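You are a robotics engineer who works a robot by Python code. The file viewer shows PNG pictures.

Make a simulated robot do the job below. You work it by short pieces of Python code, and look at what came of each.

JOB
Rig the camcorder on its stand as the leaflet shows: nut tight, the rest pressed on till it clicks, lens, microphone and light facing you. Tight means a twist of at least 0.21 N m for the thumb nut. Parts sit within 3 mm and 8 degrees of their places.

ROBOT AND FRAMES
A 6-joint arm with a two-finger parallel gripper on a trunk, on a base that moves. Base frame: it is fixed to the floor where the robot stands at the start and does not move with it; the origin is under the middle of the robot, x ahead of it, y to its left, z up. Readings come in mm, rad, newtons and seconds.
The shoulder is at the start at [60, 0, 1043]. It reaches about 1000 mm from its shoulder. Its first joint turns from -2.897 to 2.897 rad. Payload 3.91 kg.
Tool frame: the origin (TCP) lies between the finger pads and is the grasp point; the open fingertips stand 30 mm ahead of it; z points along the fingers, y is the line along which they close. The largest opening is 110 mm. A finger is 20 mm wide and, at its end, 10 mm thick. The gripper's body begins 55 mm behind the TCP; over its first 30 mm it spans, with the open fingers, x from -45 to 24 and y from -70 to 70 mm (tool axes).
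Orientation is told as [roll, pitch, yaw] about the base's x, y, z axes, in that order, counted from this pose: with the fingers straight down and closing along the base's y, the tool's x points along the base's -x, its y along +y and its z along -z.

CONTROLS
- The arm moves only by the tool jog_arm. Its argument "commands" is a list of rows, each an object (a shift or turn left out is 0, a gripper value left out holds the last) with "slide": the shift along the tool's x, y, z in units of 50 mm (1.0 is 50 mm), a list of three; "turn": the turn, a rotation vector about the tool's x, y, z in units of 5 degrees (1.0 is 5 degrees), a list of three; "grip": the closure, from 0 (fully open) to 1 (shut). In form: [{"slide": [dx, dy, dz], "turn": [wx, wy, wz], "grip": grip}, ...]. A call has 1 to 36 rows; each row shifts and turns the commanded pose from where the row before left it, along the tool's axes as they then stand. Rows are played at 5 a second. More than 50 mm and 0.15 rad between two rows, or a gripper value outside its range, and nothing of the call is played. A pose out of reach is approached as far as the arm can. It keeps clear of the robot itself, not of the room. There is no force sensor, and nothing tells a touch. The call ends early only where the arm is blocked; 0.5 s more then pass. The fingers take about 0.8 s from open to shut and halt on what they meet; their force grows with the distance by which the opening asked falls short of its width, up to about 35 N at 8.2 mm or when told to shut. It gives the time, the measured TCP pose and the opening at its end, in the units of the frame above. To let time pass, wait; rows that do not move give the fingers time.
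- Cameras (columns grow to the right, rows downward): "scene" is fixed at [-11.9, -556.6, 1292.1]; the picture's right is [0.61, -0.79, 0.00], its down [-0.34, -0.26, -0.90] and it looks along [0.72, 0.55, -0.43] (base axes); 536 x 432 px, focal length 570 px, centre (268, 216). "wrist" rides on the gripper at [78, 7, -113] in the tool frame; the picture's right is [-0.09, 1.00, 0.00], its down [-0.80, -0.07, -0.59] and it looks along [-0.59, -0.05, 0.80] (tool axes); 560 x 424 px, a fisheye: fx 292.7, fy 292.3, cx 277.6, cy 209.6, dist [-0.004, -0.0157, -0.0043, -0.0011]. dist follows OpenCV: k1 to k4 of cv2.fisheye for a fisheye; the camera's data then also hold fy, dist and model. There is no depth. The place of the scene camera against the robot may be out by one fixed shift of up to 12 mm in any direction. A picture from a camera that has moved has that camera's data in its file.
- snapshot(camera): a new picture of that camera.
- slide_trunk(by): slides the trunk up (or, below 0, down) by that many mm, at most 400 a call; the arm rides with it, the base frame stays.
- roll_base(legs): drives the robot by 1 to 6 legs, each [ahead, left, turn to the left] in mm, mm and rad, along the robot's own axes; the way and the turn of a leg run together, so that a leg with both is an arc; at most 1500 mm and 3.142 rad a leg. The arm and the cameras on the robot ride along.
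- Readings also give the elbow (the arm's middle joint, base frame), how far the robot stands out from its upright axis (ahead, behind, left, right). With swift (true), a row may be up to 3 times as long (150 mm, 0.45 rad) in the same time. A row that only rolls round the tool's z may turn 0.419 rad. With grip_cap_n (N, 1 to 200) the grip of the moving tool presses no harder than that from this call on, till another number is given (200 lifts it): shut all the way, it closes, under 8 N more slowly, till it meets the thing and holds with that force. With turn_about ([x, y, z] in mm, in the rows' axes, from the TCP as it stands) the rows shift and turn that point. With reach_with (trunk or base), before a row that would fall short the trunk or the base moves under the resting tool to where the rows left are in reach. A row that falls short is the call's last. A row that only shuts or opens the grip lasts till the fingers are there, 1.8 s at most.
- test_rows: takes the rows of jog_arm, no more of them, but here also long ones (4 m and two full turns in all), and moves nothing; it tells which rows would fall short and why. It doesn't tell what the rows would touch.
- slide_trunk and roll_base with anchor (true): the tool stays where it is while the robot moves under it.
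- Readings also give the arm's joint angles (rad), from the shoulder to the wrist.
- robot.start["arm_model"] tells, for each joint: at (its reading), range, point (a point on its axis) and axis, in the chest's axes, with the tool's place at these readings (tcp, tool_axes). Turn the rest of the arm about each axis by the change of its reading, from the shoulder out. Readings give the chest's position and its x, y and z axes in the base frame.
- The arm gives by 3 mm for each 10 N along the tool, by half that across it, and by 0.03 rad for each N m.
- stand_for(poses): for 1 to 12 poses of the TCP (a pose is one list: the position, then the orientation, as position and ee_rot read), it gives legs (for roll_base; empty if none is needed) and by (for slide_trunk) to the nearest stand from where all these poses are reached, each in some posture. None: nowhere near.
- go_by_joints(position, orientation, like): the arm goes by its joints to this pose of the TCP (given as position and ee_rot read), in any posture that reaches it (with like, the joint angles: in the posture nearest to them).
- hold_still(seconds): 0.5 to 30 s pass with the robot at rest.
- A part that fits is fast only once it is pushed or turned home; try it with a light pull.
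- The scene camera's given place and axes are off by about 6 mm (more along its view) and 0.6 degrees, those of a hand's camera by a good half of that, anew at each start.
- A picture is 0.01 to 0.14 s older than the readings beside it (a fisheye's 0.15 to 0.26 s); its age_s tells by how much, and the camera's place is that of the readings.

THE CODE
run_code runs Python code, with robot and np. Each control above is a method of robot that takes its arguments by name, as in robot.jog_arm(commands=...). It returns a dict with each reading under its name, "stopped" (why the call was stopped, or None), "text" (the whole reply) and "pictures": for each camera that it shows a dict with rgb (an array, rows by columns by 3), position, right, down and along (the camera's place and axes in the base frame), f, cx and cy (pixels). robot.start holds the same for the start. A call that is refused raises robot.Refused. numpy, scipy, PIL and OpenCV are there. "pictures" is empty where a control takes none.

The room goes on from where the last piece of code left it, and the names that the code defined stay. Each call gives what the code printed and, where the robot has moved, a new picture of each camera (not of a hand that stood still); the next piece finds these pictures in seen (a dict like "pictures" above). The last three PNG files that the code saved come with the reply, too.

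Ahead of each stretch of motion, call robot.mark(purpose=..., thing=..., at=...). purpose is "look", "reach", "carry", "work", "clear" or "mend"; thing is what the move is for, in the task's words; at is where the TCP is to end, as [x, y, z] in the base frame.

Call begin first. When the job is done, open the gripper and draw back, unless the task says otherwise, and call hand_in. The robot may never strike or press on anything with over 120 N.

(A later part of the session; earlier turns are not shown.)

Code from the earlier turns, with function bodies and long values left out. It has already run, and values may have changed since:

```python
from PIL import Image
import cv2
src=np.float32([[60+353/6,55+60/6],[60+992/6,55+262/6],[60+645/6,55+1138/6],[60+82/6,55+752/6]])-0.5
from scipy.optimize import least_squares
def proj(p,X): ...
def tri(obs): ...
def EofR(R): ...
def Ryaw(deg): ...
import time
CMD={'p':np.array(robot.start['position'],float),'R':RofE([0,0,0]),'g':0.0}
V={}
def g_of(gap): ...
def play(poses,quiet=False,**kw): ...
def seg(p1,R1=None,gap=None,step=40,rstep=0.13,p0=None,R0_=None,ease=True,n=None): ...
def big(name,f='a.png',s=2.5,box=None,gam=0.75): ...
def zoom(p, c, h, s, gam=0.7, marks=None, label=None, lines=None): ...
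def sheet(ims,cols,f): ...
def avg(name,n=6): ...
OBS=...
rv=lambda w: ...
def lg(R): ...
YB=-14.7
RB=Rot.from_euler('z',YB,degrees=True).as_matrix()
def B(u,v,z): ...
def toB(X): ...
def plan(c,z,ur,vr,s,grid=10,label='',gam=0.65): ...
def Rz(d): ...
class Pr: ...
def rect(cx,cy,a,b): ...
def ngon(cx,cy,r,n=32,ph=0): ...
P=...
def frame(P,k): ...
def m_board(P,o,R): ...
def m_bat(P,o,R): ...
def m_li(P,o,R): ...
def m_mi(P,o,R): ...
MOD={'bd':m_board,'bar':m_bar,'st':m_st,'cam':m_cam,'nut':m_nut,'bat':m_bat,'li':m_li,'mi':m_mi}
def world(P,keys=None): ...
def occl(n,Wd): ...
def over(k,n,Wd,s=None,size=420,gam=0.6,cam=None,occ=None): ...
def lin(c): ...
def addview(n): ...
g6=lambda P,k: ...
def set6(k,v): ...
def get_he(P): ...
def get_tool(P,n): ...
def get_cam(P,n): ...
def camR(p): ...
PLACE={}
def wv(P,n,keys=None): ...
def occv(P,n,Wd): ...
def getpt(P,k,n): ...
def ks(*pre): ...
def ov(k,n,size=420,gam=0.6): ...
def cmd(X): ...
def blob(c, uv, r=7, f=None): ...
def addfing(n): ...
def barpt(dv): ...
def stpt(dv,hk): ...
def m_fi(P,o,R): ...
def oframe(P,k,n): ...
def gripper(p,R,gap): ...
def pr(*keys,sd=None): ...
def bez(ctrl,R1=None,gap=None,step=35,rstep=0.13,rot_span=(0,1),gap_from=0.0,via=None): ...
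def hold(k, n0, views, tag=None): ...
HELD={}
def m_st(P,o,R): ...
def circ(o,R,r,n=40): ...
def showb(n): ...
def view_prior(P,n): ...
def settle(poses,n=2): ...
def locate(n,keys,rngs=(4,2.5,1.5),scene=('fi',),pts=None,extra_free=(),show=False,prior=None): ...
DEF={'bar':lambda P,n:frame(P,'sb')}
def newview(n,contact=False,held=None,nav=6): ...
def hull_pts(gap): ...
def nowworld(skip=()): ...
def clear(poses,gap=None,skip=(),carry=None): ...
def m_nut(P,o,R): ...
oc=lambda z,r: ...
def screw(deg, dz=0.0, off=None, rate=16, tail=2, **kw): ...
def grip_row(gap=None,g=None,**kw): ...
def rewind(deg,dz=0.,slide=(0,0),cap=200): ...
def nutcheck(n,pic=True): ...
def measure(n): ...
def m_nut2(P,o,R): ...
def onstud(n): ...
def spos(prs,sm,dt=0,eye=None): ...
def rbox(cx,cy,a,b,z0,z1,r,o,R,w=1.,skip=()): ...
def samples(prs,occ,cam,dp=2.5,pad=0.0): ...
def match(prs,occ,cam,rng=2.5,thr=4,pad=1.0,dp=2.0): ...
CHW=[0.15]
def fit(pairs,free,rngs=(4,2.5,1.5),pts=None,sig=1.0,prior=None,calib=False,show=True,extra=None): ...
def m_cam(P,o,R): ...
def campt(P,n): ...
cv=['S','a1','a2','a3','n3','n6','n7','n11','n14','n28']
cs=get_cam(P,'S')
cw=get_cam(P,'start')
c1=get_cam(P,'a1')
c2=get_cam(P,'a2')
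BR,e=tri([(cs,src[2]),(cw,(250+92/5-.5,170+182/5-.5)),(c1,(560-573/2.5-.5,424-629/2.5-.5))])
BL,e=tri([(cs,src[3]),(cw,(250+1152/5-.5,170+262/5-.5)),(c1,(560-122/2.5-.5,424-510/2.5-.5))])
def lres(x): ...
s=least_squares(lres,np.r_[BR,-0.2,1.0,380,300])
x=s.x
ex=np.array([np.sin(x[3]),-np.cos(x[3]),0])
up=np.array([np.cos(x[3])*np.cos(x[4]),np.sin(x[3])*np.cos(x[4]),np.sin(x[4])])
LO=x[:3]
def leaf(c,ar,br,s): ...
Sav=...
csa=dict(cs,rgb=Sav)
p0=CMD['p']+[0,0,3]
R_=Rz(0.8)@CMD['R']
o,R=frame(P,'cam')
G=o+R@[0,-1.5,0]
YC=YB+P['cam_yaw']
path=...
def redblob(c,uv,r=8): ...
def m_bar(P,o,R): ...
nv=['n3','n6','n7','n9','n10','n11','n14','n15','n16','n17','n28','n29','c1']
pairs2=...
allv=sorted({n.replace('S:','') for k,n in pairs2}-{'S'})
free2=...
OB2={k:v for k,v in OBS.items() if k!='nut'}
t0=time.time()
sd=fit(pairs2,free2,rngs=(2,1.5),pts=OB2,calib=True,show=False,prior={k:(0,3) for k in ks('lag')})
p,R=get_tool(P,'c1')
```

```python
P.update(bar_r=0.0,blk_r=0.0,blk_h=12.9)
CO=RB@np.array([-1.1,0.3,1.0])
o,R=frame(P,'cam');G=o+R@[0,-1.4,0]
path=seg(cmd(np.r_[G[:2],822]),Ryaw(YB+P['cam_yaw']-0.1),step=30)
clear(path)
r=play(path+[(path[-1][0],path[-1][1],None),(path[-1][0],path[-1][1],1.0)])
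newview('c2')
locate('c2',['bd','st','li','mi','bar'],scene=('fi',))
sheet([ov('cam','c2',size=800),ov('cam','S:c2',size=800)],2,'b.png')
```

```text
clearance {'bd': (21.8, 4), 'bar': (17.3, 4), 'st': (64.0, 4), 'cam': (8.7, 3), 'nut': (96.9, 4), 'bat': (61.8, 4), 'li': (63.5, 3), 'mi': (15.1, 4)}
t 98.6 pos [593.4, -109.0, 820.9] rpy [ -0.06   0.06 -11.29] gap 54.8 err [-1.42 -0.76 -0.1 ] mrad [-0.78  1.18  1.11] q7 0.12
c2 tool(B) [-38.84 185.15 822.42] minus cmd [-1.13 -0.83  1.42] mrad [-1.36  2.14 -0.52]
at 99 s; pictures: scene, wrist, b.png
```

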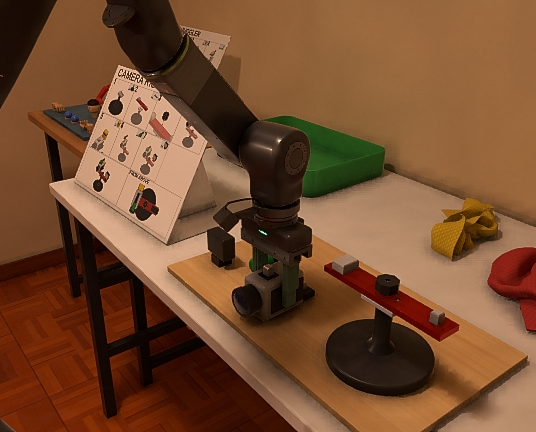

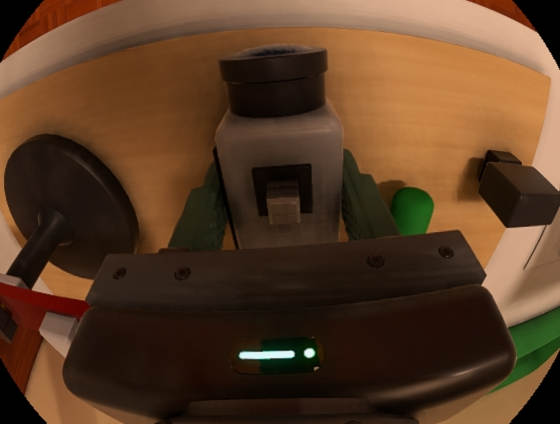

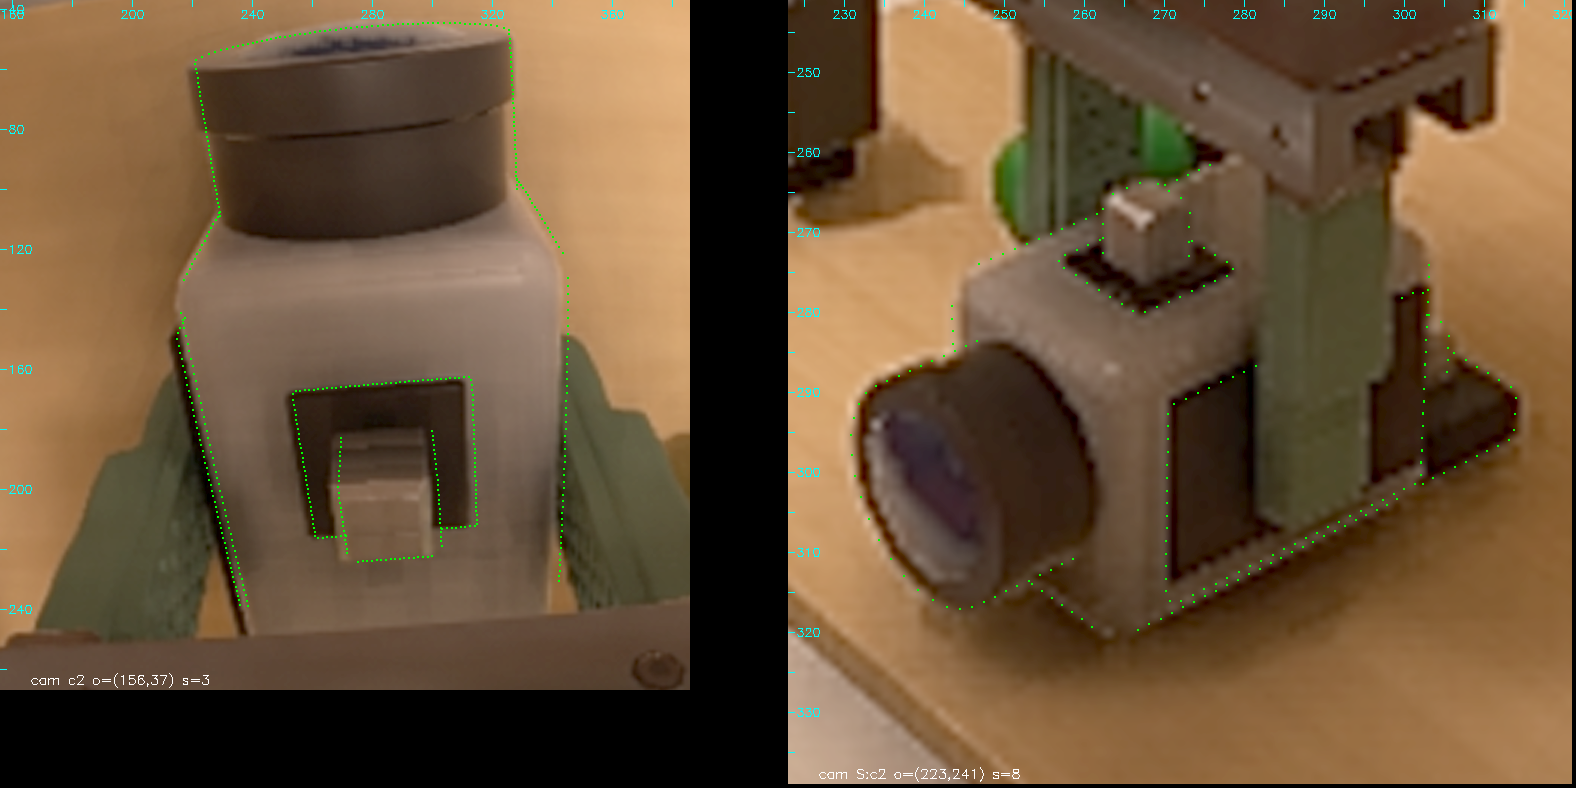

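```python
hold('cam','c2',['c2'])
fit([('cam','c2'),('cam','S:c2')],['hcam_x','hcam_y','hcam_c'],rngs=(4,2))
def tool_for(tag,o_t,R_t):
    # tool pose that puts the held thing at (o_t,R_t), tool kept upright
    d=g6(P,tag);Rt=R_t@(rv(d[3:]/1000)@HELD[tag]).T
    yaw=np.degrees(EofR(Rt)[2]);Rt=Ryaw(yaw);return o_t-Rt@d[:3],Rt
def box_pts(prs,o,R): return np.concatenate([(q.V-o)@R for q in prs])
ob,Rb=frame(P,'sb');CAMT=ob+Rb@[0,P['blk_v'],62.]
pt,Rt=tool_for('hcam',CAMT+[0,0,21],Rb)
robot.mark(purpose='carry',thing='camcorder',at=(pt-[0,0,21]).tolist())
CO=RB@np.array([-1.1,-0.8,0.7])
p0=CMD['p']
path=bez([p0+[0,0,130],cmd(pt+RB@[-10,50,45]),cmd(pt+[0,0,30]),cmd(pt)],R1=Rt,step=36)
p_,R_=get_tool(P,'c2');cp=box_pts(wv(P,'c2')['cam'],p_,R_);cp=np.r_[cp,[[x,y,51.7] for x in range(-42,43,6) for y in (-28,-14,0,14,27)]]
clear(path,gap=55,skip=('cam',),carry=cp)
r=play(settle(path))
newview('c3',held={'cam':'hcam'})
locate('c3',['bd','st','bar','nut','li','cam'],scene=('fi','cam'),extra_free=ks('hcam'),show=True)
def rel(k,n,o_t,R_t):
    o,R=oframe(P,k,n);print(k,'minus target (B): pos',(o-o_t)@RB,'deg',np.degrees(lg(R@R_t.T))@RB);return o-o_t,lg(R@R_t.T)
rel('cam','c3',CAMT,Rb)
sheet([ov('cam','c3',size=800),ov('cam','S:c3',size=800),ov('bar','c3',size=800),ov('bar','S:c3',size=800)],2,'b.png')
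```

```text
hcam_x=-0.22(0.15) hcam_y=1.54(0.13) hcam_c=4.60(6.20)
clearance {'bd': (4.6, 1), 'bar': (8.0, 9), 'st': (31.0, 9), 'nut': (24.1, 9), 'bat': (66.2, 1), 'li': (65.0, 1), 'mi': (26.1, 1)}
t 101.1 pos [603.6, -225.6, 954.1] rpy [  0.    -0.23 -14.61] gap 54.8 err [-0.01 -0.37  2.44] mrad [-1.01 -3.87 -0.23] q7 -0.03
vc3_x=-1.12(0.12) vc3_y=-0.73(0.19) vc3_z=-1.09(0.17) vc3_a=2.65(0.72) vc3_b=1.67(0.97) vc3_c=-1.68(0.50) hcam_x=-0.23(0.22) hcam_y=1.48(0.13) hcam_z=-10.37(0.33) hcam_a=0.76(6.24) hcam_b=-2.66(5.59) hcam_c=6.88(5.40)
c3 tool(B) [ -0.33  73.7  953.01] minus cmd [-0.81 -1.35  1.35] mrad [ 2.14 -1.72 -1.92]
cam minus target (B): pos [ 0.29 -0.63 21.67] deg [ 0.15 -0.38 -0.24]
at 101 s; pictures: scene, wrist, b.png
```

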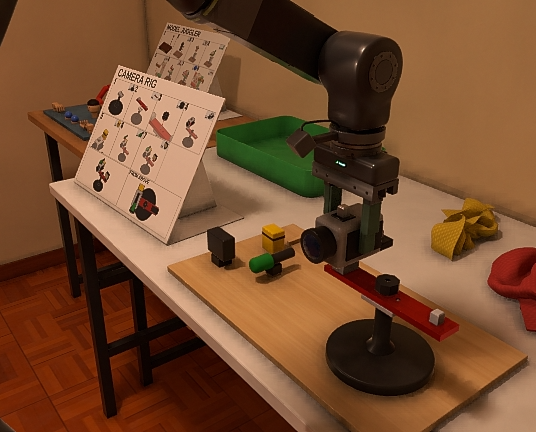

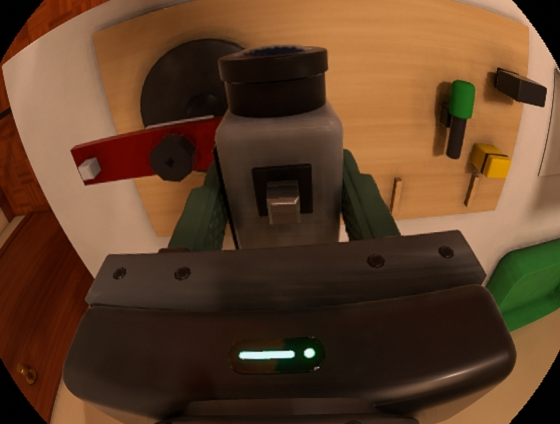

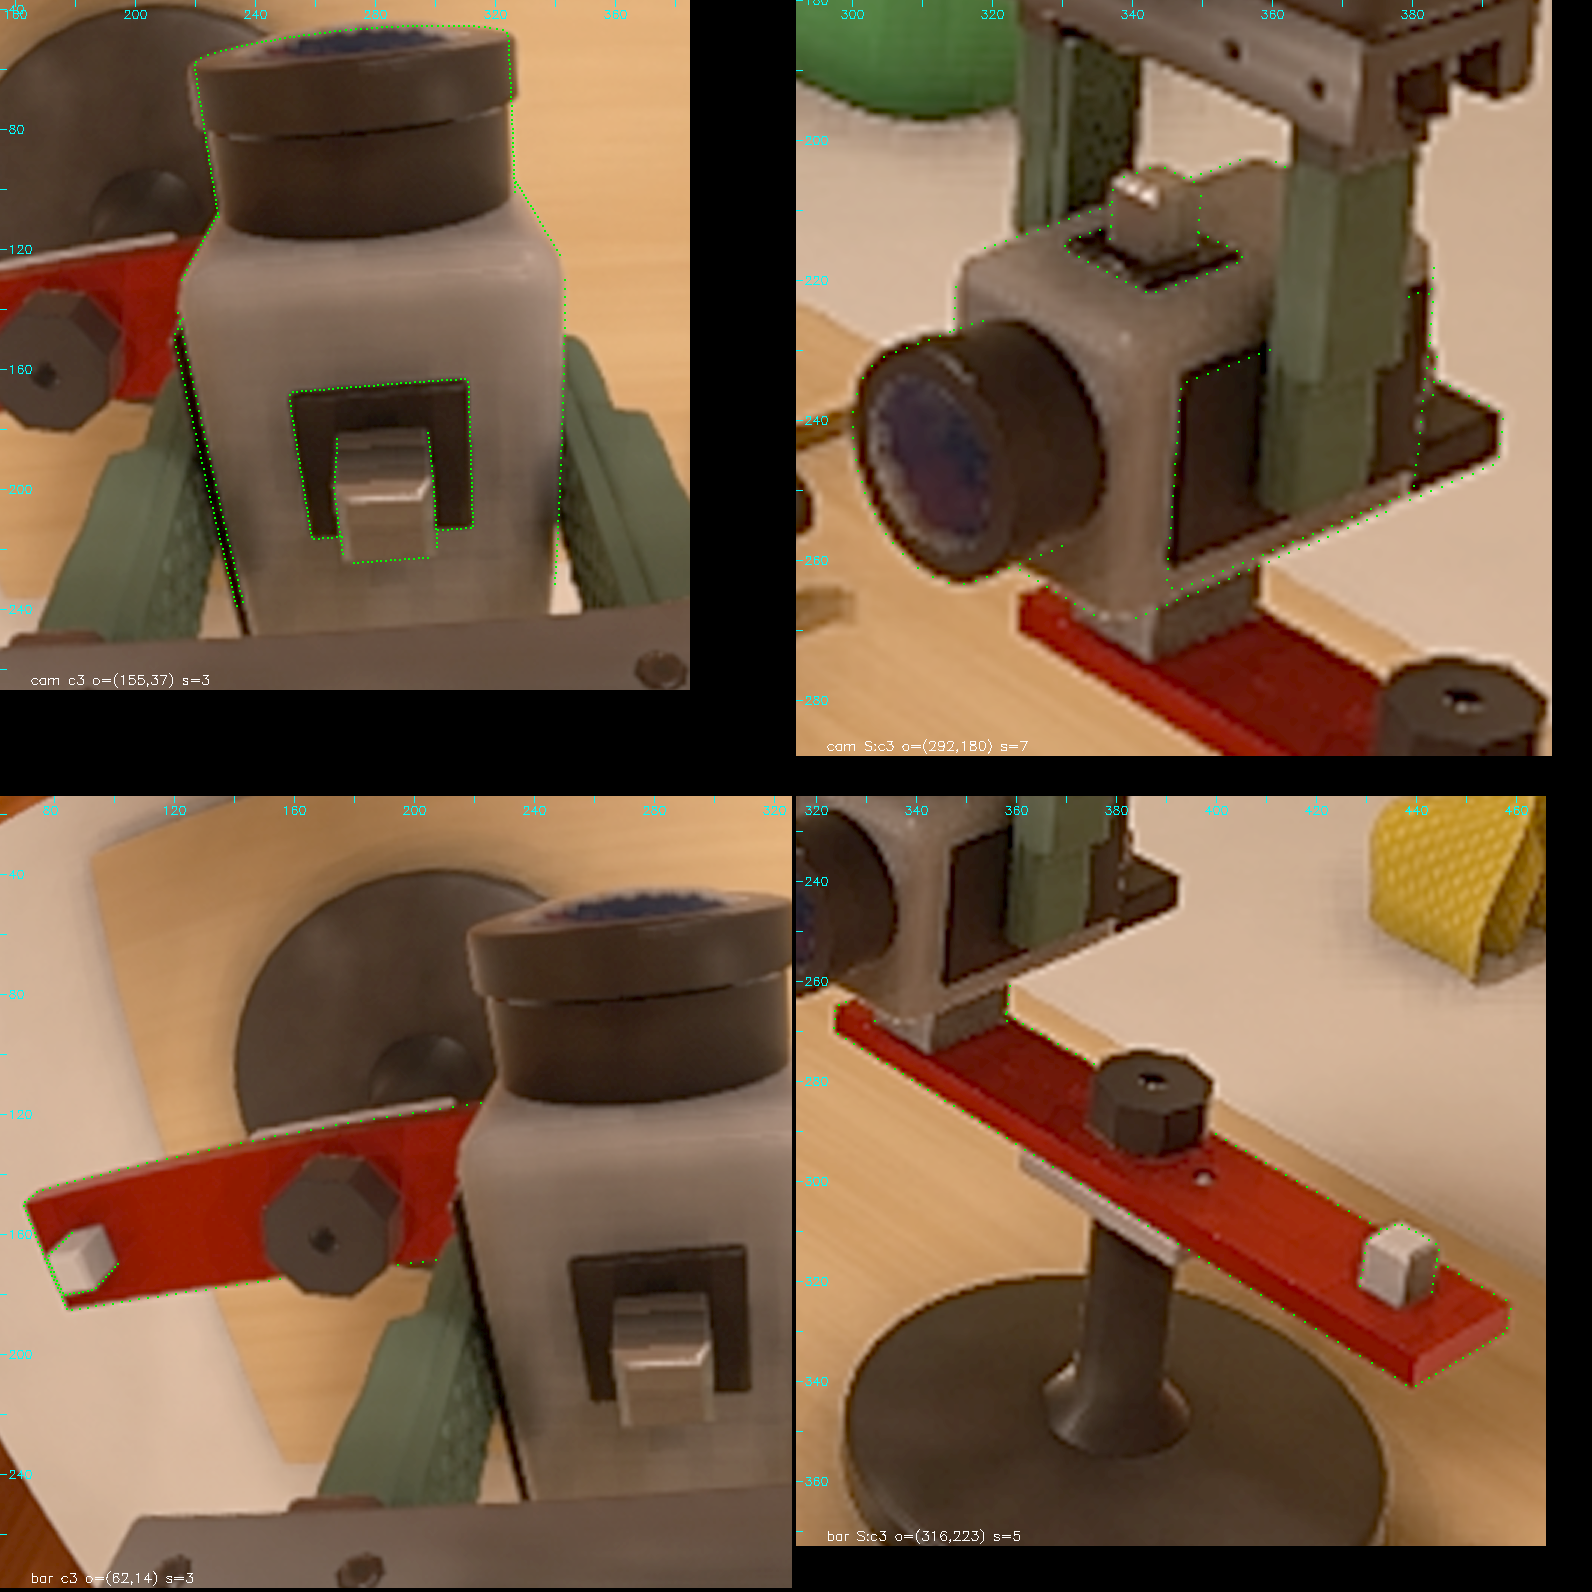

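```python
def insert(dxy,dyaw,dz,first=4,step=4.):
    p0=CMD['p'];dl=RB@np.r_[dxy,0];R1=Rz(dyaw)@CMD['R'];p1=p0+dl+[0,0,-first]
    return play(settle([(p1,R1,None)]+seg(p0+dl+[0,0,-dz],R1,p0=p1,R0_=R1,step=step,ease=False)))
insert([-0.5,0.45],0.15,15.5)
newview('c4',contact=True,held={'cam':'hcam'})
locate('c4',['bd','st','bar','nut','li'],scene=('fi','cam'))
rel('cam','c4',CAMT,Rb)
sheet([ov('cam','c4',size=800),ov('cam','S:c4',size=800)],2,'b.png')
```

```text
t 102.3 pos [602.8, -226.1, 938.7] rpy [  0.11  -0.23 -14.61] gap 54.8 err [-0.44 -1.44  2.54] mrad [ 0.93 -4.37 -2.85] q7 -0.031
c4 tool(B) [ -0.75  73.75 937.68] minus cmd [-0.73 -1.76  1.52] mrad [ 3.61 -2.73 -3.68]
cam minus target (B): pos [-0.15 -0.6   6.35] deg [ 0.23 -0.44 -0.19]
at 102 s; pictures: scene, wrist, b.png
```

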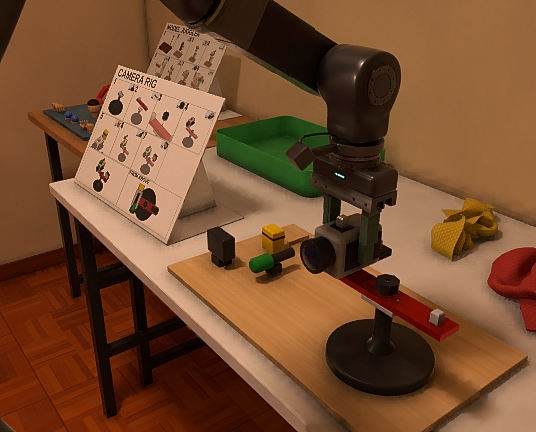

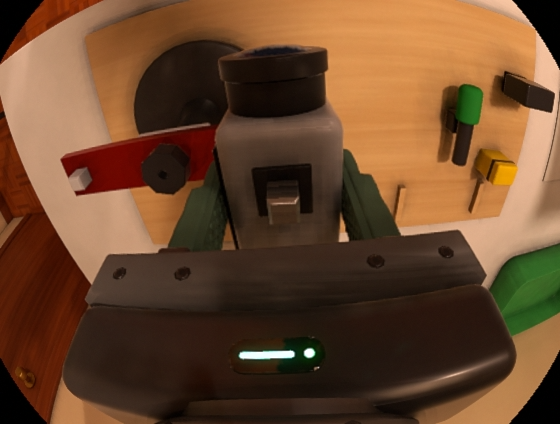

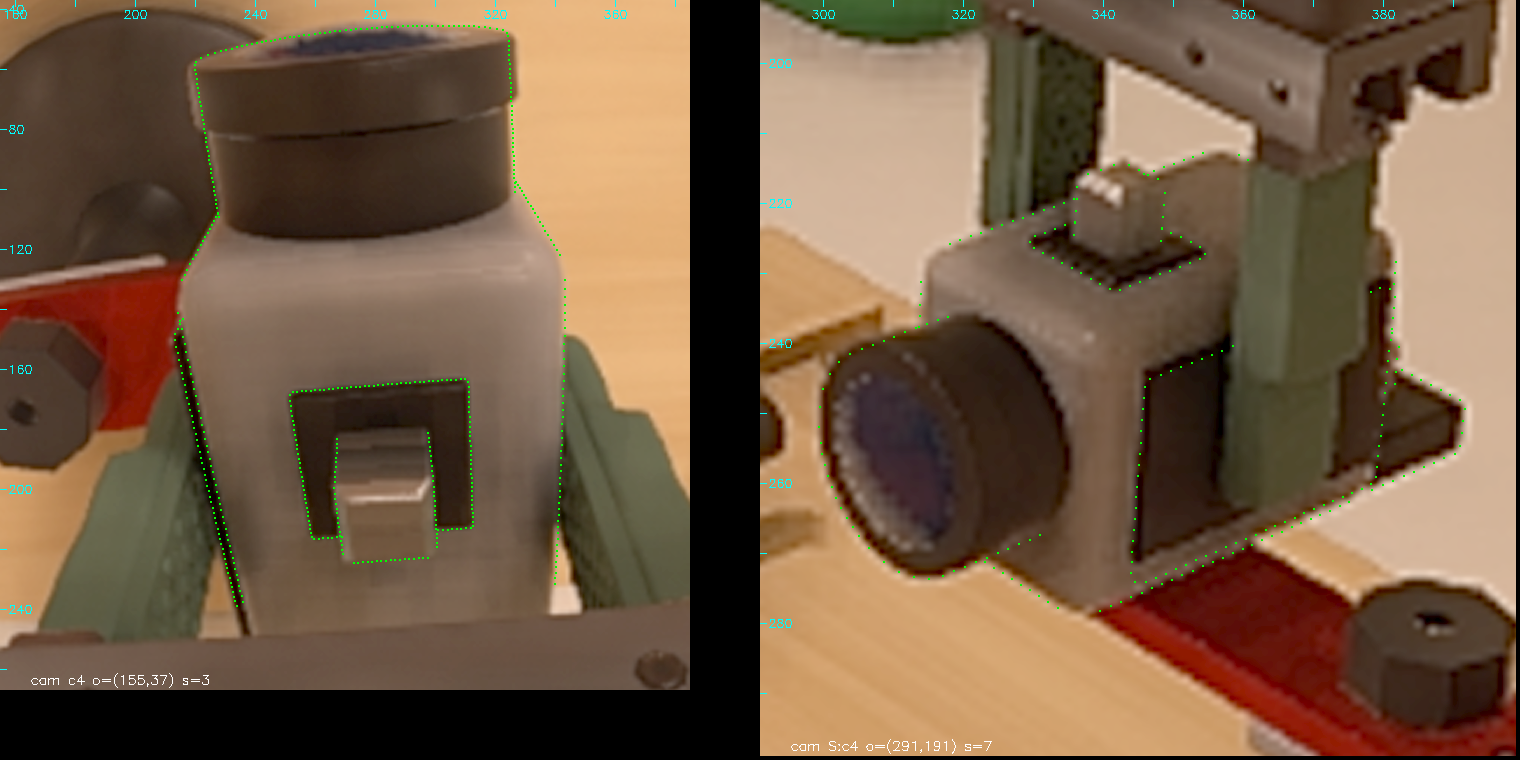

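```python
robot.mark(purpose='work',thing='camcorder',at=(pt-[0,0,21]).tolist())
r=play(settle(seg(CMD['p']+[0,0,-14],step=3.5,ease=False)))
newview('c5',contact=True,held={'cam':'hcam'})
locate('c5',['bd','st','bar','nut','li','cam'],scene=('fi','cam'),extra_free=['hcam_z'],show=True)
rel('cam','c5',CAMT,Rb)
sheet([ov('cam','c5',size=800),ov('cam','S:c5',size=800),ov('bar','S:c5',size=800),ov('st','S:c5',size=800)],2,'b.png')
```

```text
t 103.6 pos [603.2, -226.5, 931.7] rpy [ -0.11  -0.11 -14.61] gap 54.8 err [-0.04 -1.84  9.54] mrad [-2.44 -1.43 -2.85] q7 -0.026
vc5_x=-0.99(0.11) vc5_y=0.63(0.18) vc5_z=-0.33(0.16) vc5_a=1.55(0.74) vc5_b=1.69(1.10) vc5_c=-0.73(0.49) hcam_z=-10.44(0.23)
c5 tool(B) [ -0.71  74.08 931.37] minus cmd [-0.69 -1.43  9.21] mrad [-0.93  0.02 -3.59]
cam minus target (B): pos [-0.07 -0.23  0.09] deg [-0.03 -0.28 -0.19]
at 104 s; pictures: scene, wrist, b.png
```

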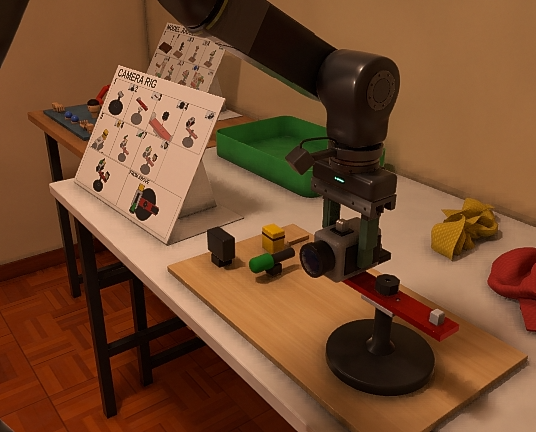

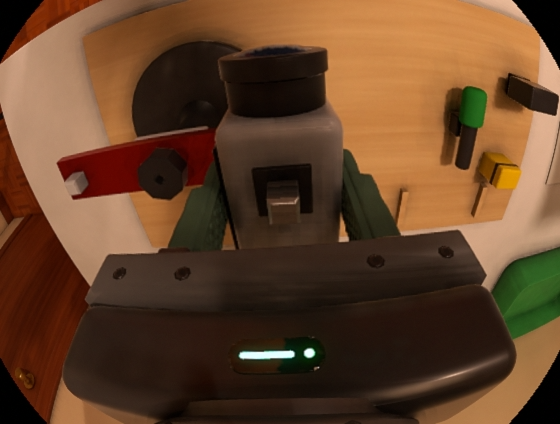

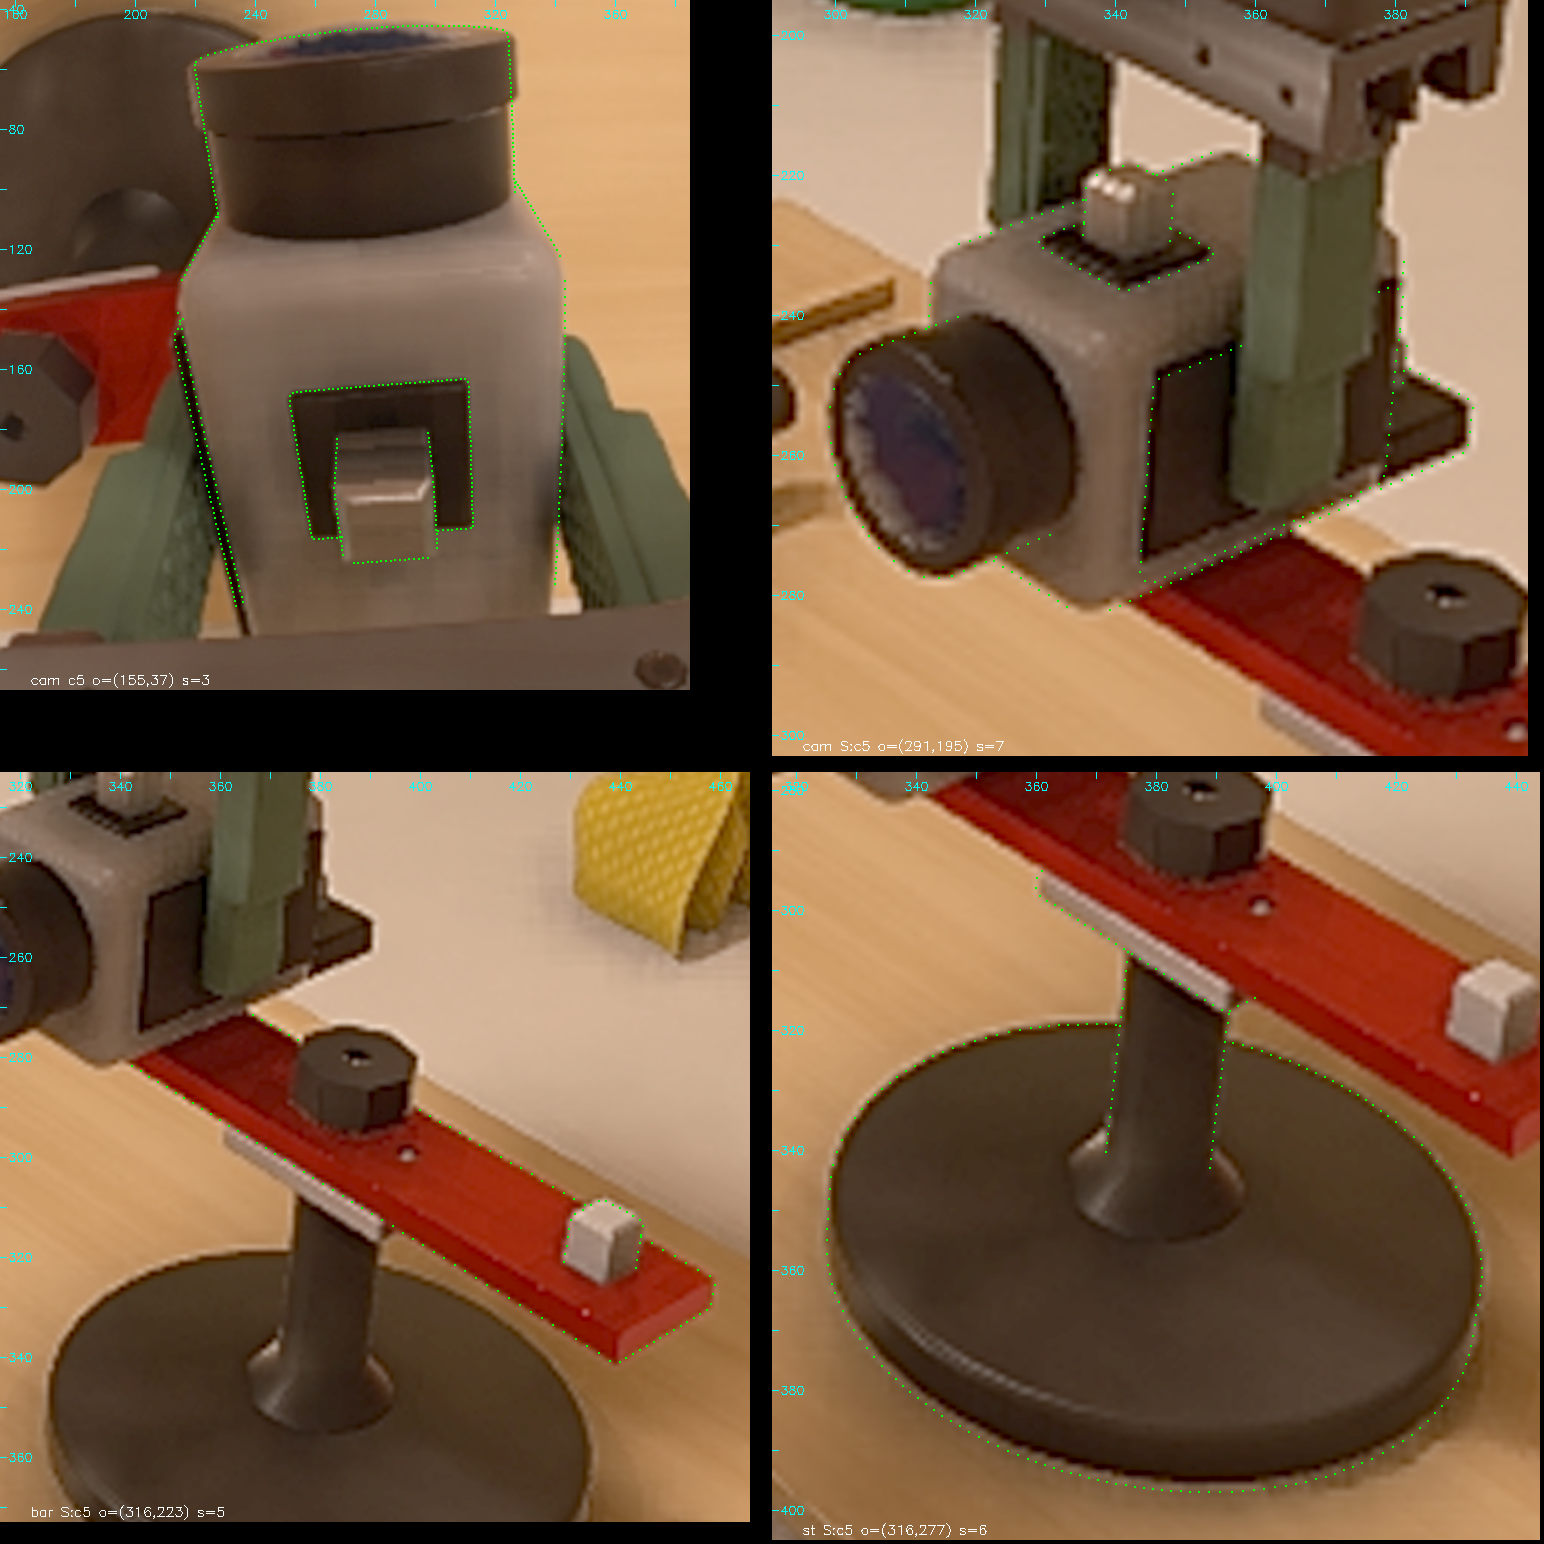

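```python
r=play(settle(seg(CMD['p']+[0,0,7.8+1.7],n=3,ease=False)))
newview('c6',contact=True,held={'cam':'hcam'})
locate('c6',['bd','st','bar','nut','li','cam'],scene=('fi','cam'),extra_free=['hcam_z'],show=True)
rel('cam','c6',CAMT,Rb);
```

```text
t 104.7 pos [603.2, -226.6, 931.7] rpy [ -0.11   0.11 -14.61] gap 54.8 err [-0.04 -1.94  0.04] mrad [-1.43  2.44 -2.85] q7 -0.026
vc6_x=-0.87(0.11) vc6_y=0.68(0.18) vc6_z=-0.29(0.15) vc6_a=1.61(0.74) vc6_b=-0.52(1.08) vc6_c=-1.01(0.49) hcam_z=-10.43(0.23)
c6 tool(B) [ -0.58  74.05 931.41] minus cmd [-0.56 -1.45 -0.25] mrad [-0.32  1.91 -3.86]
cam minus target (B): pos [ 0.07 -0.26  0.14] deg [ 0.01 -0.17 -0.2 ]
at 105 s; pictures: scene, wrist
```

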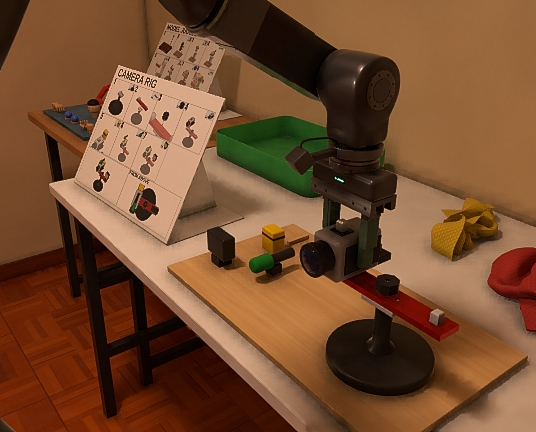

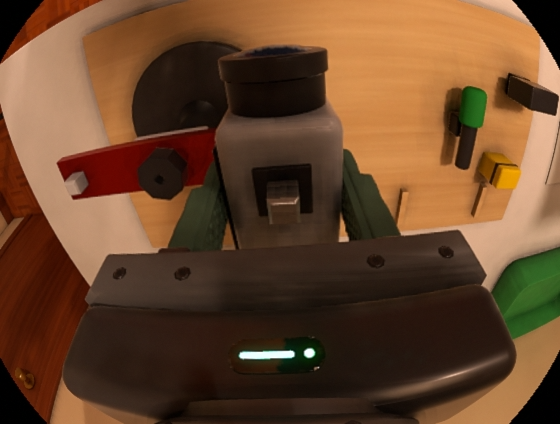

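```python
o,R=oframe(P,'cam','c6');b=toB(o)
P.update(sc2_u=b[0],sc2_v=b[1],sc2_z=b[2],sc2_yaw=np.degrees(lg(RB.T@R)[2]))
DEF['cam']=lambda P,n:frame(P,'sc2')
P.update(bat_r=2.,bat_a=26,bat_b=38,bat_h=44,band_z=-11.,band_t=4.,band_o=0.4)
def m_bat(P,o,R): return [rbox(0,0,P['bat_a'],P['bat_b'],-P['bat_h'],0,P['bat_r'],o,R),Pr(rect(0,0,P['bat_a']+2*P['band_o'],P['bat_b']+2*P['band_o']),P['band_z']-P['band_t']/2,P['band_z']+P['band_t']/2,o,R,skip=('sil',))]
MOD['bat']=m_bat
CHW[0]=0.5
fit([('bat',n) for n in ('S','a1','a2','a3','c1','c3','c5','n3','n8','n12','S:c3')],ks('bat','band'),rngs=(2.5,1.5))
CHW[0]=0.15
sheet([ov('bat',n,size=420) for n in ('S:c3','a1','a2','a3','c3','c5','n3','n8')],4,'a.png')
robot.mark(purpose='clear',thing='camcorder',at=B(20,75,1000).tolist())
p0=CMD['p']+[0,0,-1.4]
r=play([(p0,CMD['R'],None),(p0,CMD['R'],g_of(70))])
CO=RB@np.array([-1.1,0.0,0.9])
o,R=frame(P,'bat')
path=bez([p0+RB@[10,0,95],p0+RB@[50,10,115],cmd(np.r_[o[:2],1030]),cmd(np.r_[o[:2],868])],R1=Ryaw(YB+P['bat_yaw']),gap=58,step=44,rot_span=(0.35,0.9),gap_from=0.5)
clear(path);print(len(path),[toB(q[0]).round().tolist() for q in path])
```

```text
bat_u=72.14(0.12) bat_v=332.66(0.19) bat_z=816.06(0.41) bat_yaw=-4.27(0.42) bat_a=26.02(0.45) bat_b=37.49(0.57) bat_h=46.73(0.84) bat_r=1.64(1.05) band_z=-11.77(0.59) band_t=5.18(0.92) band_o=0.44(0.27)
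t 105.9 pos [601.5, -225.7, 932.1] rpy [ -0.11   0.11 -14.27] gap 69.7 err [-1.74 -1.04  1.84] mrad [-1.44  2.43  3.15] q7 -0.031
clearance {'bd': (67.8, 13), 'bar': (23.8, 1), 'st': (27.9, 1), 'cam': (4.7, 2), 'nut': (14.6, 1), 'bat': (23.6, 13), 'li': (77.4, 13), 'mi': (38.5, 13)}
13 [[2.0, 76.0, 946.0], [7.0, 78.0, 968.0], [16.0, 87.0, 995.0], [29.0, 113.0, 1013.0], [41.0, 149.0, 1018.0], [51.0, 188.0, 1014.0], [59.0, 227.0, 1002.0], [64.0, 263.0, 983.0], [69.0, 293.0, 960.0], [71.0, 315.0, 932.0], [73.0, 327.0, 905.0], [73.0, 332.0, 882.0], [73.0, 333.0, 867.0]]
at 106 s; pictures: scene, wrist, a.png
```

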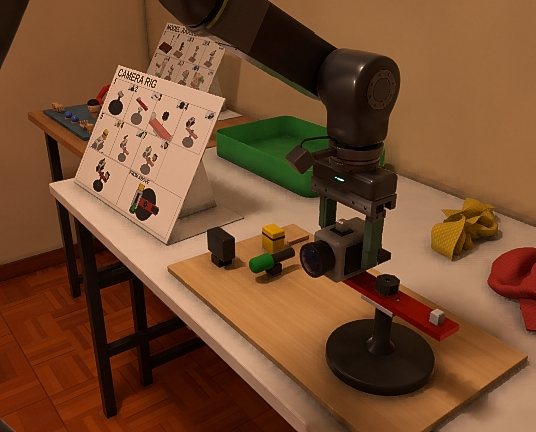

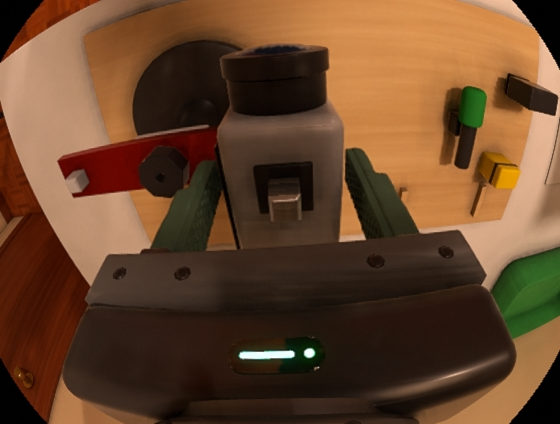

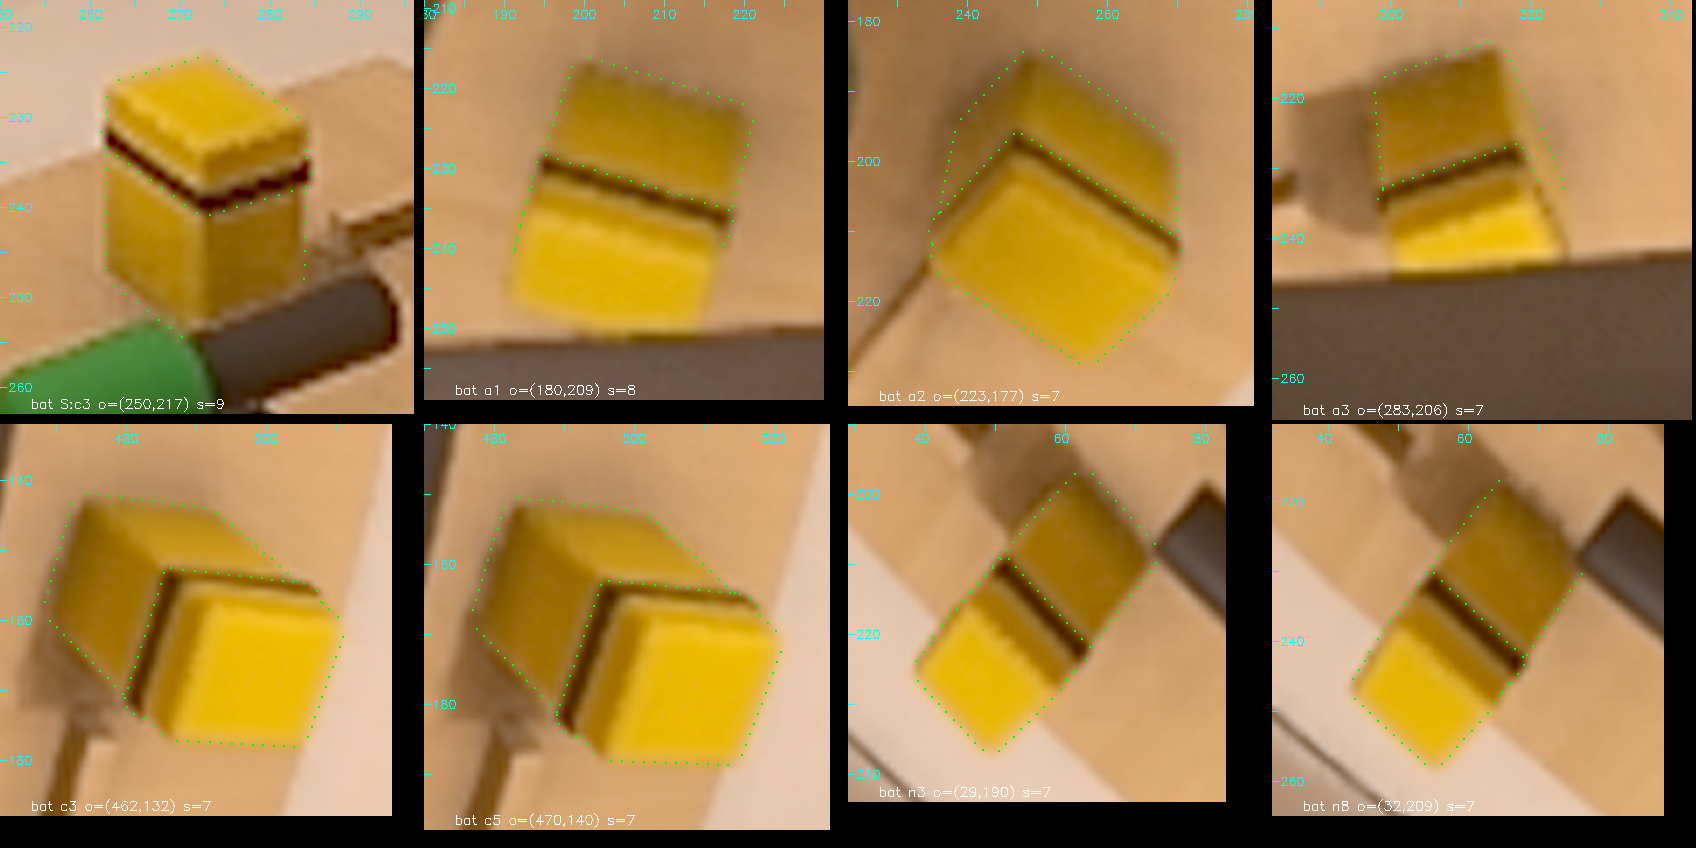

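```python
newview('c7')
path=bez([p0+RB@[0,0,110],p0+RB@[40,-5,100],cmd(np.r_[o[:2],1030]),cmd(np.r_[o[:2],868])],R1=Ryaw(YB+P['bat_yaw']),gap=58,step=44,rot_span=(0.35,0.9),gap_from=0.5)
clear(path)
robot.mark(purpose='reach',thing='battery',at=np.r_[o[:2],810].tolist())
r=play(settle(path))
newview('d1')
CHW[0]=0.4
locate('d1',['bd','li','mi','bat'],scene=('fi',))
big('d1',box=(0,0,560,280),gam=0.6)
sheet([ov('bat','d1',size=600),ov('mi','d1',size=600),ov('mi','S:d1',size=600),ov('cam','S:d1',size=600)],2,'b.png')
```

```text
clearance {'bd': (67.8, 13), 'bar': (23.7, 1), 'st': (27.9, 1), 'cam': (5.5, 2), 'nut': (14.8, 1), 'bat': (23.6, 13), 'li': (77.3, 10), 'mi': (38.5, 13)}
t 109.0 pos [737.3, 6.2, 868.8] rpy [ -0.11   0.23 -18.91] gap 57.7 err [-2.06  0.71  1.7 ] mrad [-0.59  4.43  1.04] q7 0.436
d1 tool(B) [ 70.83 333.24 868.98] minus cmd [-2.41  0.58  1.88] mrad [-0.37  4.77  0.41]
at 109 s; pictures: scene, wrist, a.png, b.png
```

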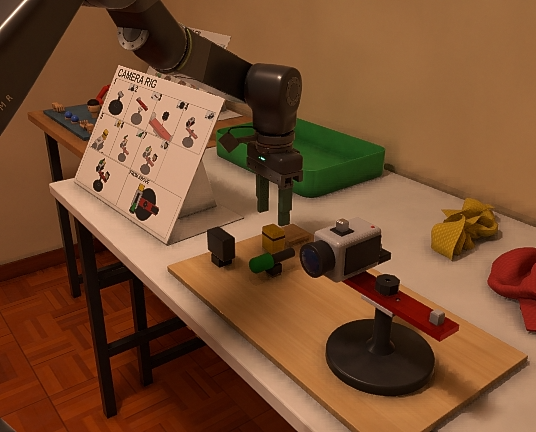

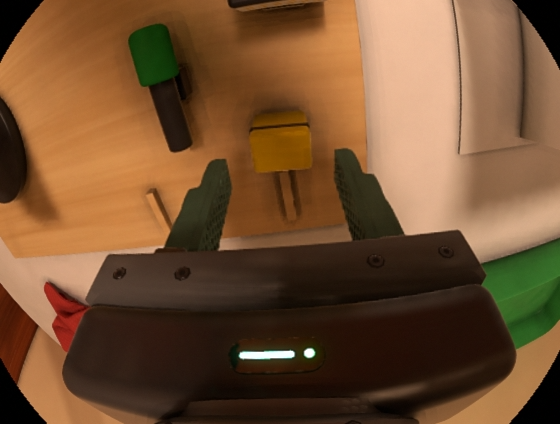

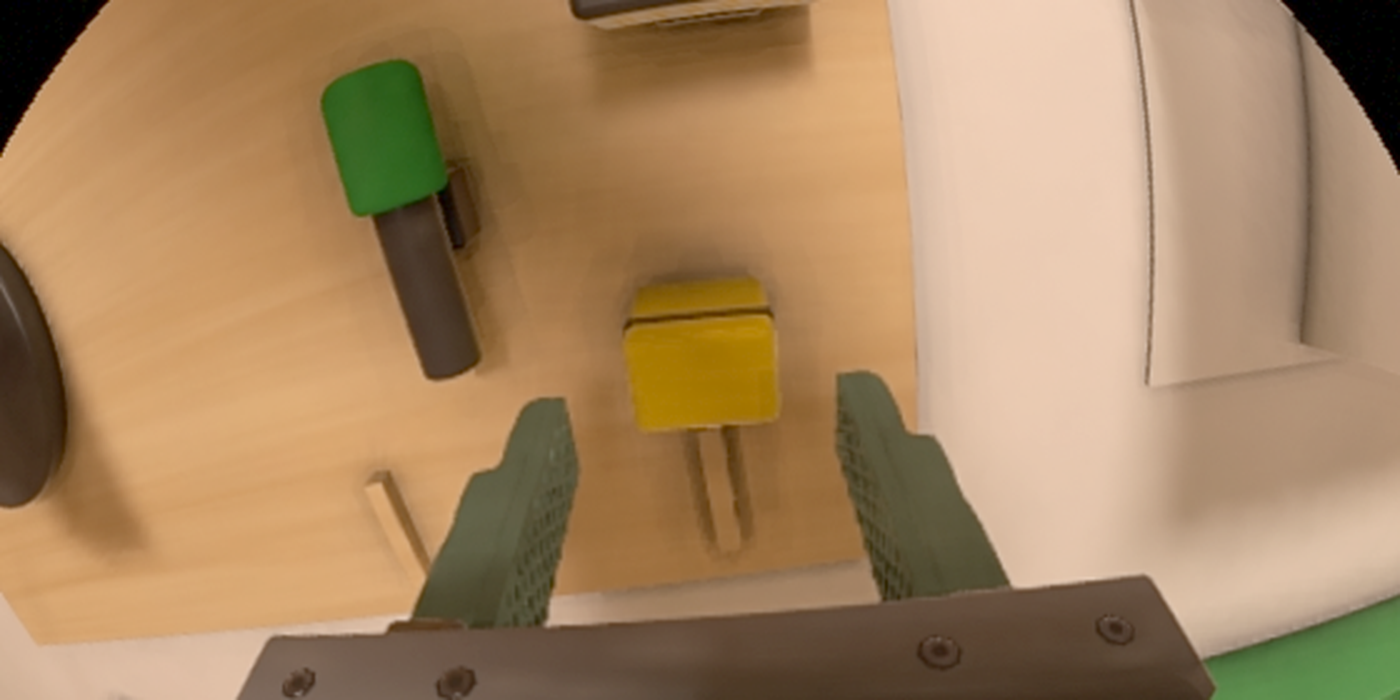

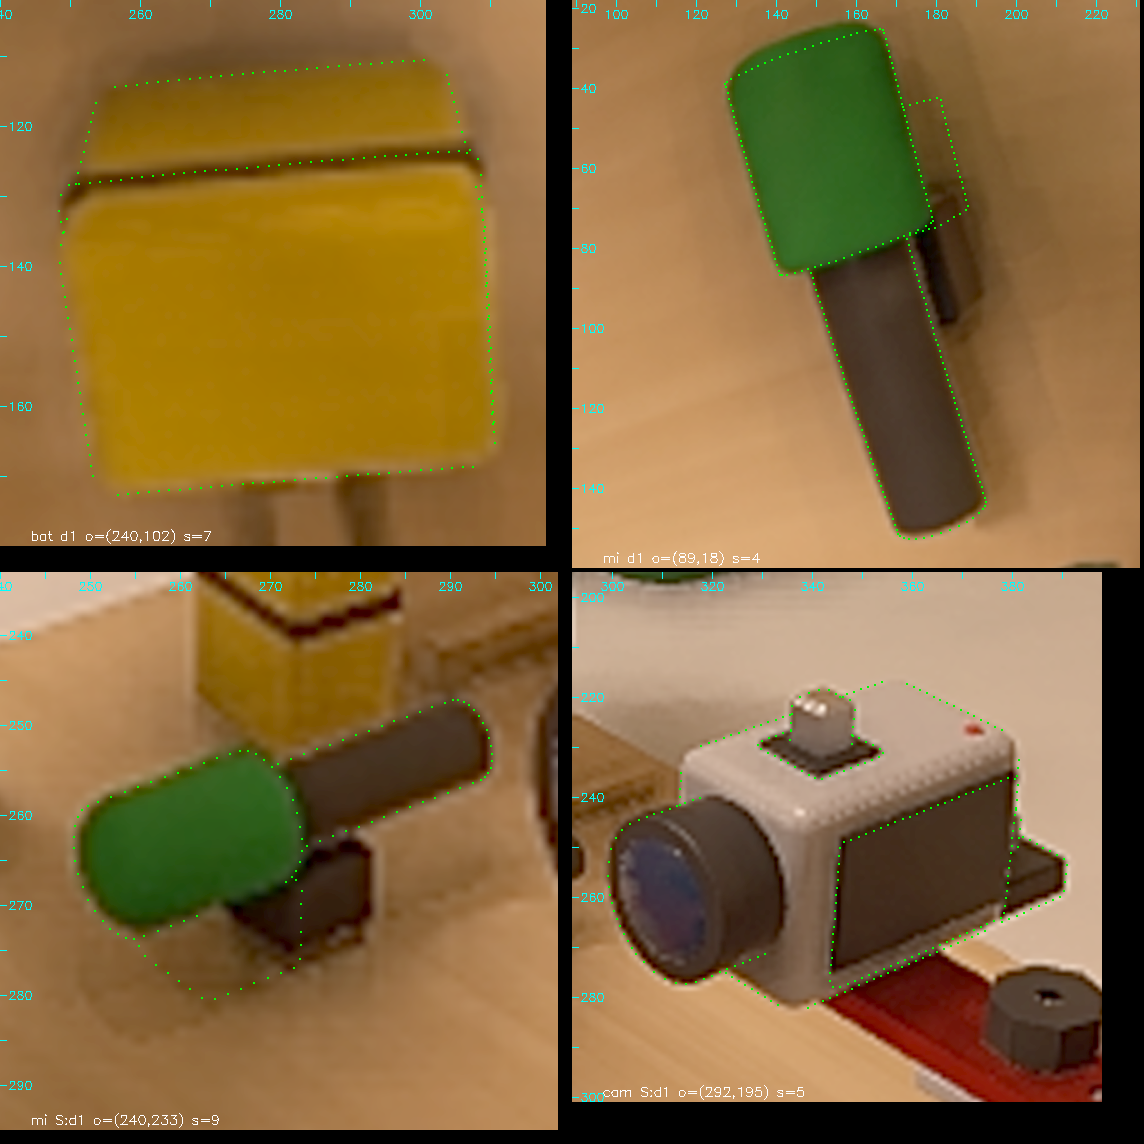

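```python
CHW[0]=0.5
fit([('bat',n) for n in ('S','a1','a2','a3','c1','c3','c5','n3','n8','n12','S:c3','d1')]+[('bd','d1'),('mi','d1'),('fi','S:d1')],ks('bat','band','vd1'),rngs=(2,1.5))
p,R=get_tool(P,'d1');CO=p-V['d1']['cp'];print(CO@RB)
CO=RB@np.array([-2.2,0.2,1.6])
o,R=frame(P,'bat')
path=seg(cmd(np.r_[o[:2],810.5]),Ryaw(YB+P['bat_yaw']),step=24)
clear(path)
r=play(path+[(path[-1][0],path[-1][1],None),(path[-1][0],path[-1][1],1.0)])
newview('d2')
locate('d2',['bd','mi','li'],scene=('fi',))
hold('bat','d2',['d2'])
fit([('bat','d2'),('bat','S:d2')],['hbat_x','hbat_y','hbat_c'],rngs=(4,2))
sheet([ov('bat','d2',size=600),ov('bat','S:d2',size=600)],2,'a.png')
def pegview(n,h=20,s=10):
    c=get_cam(P,n);o,R=oframe(P,'cam',n);z0=-P['cam_h']+P['sf_h'];z1=z0+P['bp_h']
    q=rect(P['bp_u'],0,P['bp_a'],P['bp_b'])[[0,1,2,3,0]]
    L=[proj(c,np.c_[q,np.full(5,z)]@R.T+o) for z in (z0,z1)]
    cc=proj(c,o+R@[P['bp_u'],0,z0+5])
    return [zoom(c,cc,h,s,gam=.55,label=n),zoom(c,cc,h,s,gam=.55,label=n,lines=L)]
sheet(sum([pegview(n) for n in ('a3','n3','n7','n11','n8','n12')],[]),4,'b.png')
```

```text
bat_u=72.23(0.11) bat_v=332.78(0.16) bat_z=816.00(0.39) bat_yaw=-4.26(0.37) bat_a=26.10(0.44) bat_b=37.32(0.48) bat_h=46.67(0.80) bat_r=1.49(0.98) band_z=-11.86(0.57) band_t=5.07(0.91) band_o=0.54(0.25) vd1_x=0.42(0.15) vd1_y=0.23(0.13) vd1_z=-0.11(0.20) vd1_a=1.13(0.90) vd1_b=-0.60(1.16) vd1_c=-1.35(0.96)
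[-1.82  0.5   1.59]
clearance {'bd': (10.3, 4), 'bar': (160.0, 2), 'st': (195.2, 2), 'cam': (161.4, 2), 'nut': (253.0, 1), 'bat': (9.8, 2), 'li': (62.9, 3), 'mi': (14.8, 4)}
t 111.3 pos [739.1, 4.8, 810.8] rpy [ -0.11   0.34 -18.91] gap 37.6 err [-1.39 -0.31  1.9 ] mrad [0.06 6.32 0.94] q7 0.435
d2 tool(B) [ 72.78 333.02 810.24] minus cmd [-1.65  0.43  1.34] mrad [ 0.12  4.98 -0.23]
hbat_x=0.44(0.11) hbat_y=0.24(0.12) hbat_c=-3.73(6.84)
at 111 s; pictures: scene, wrist, a.png, b.png
```

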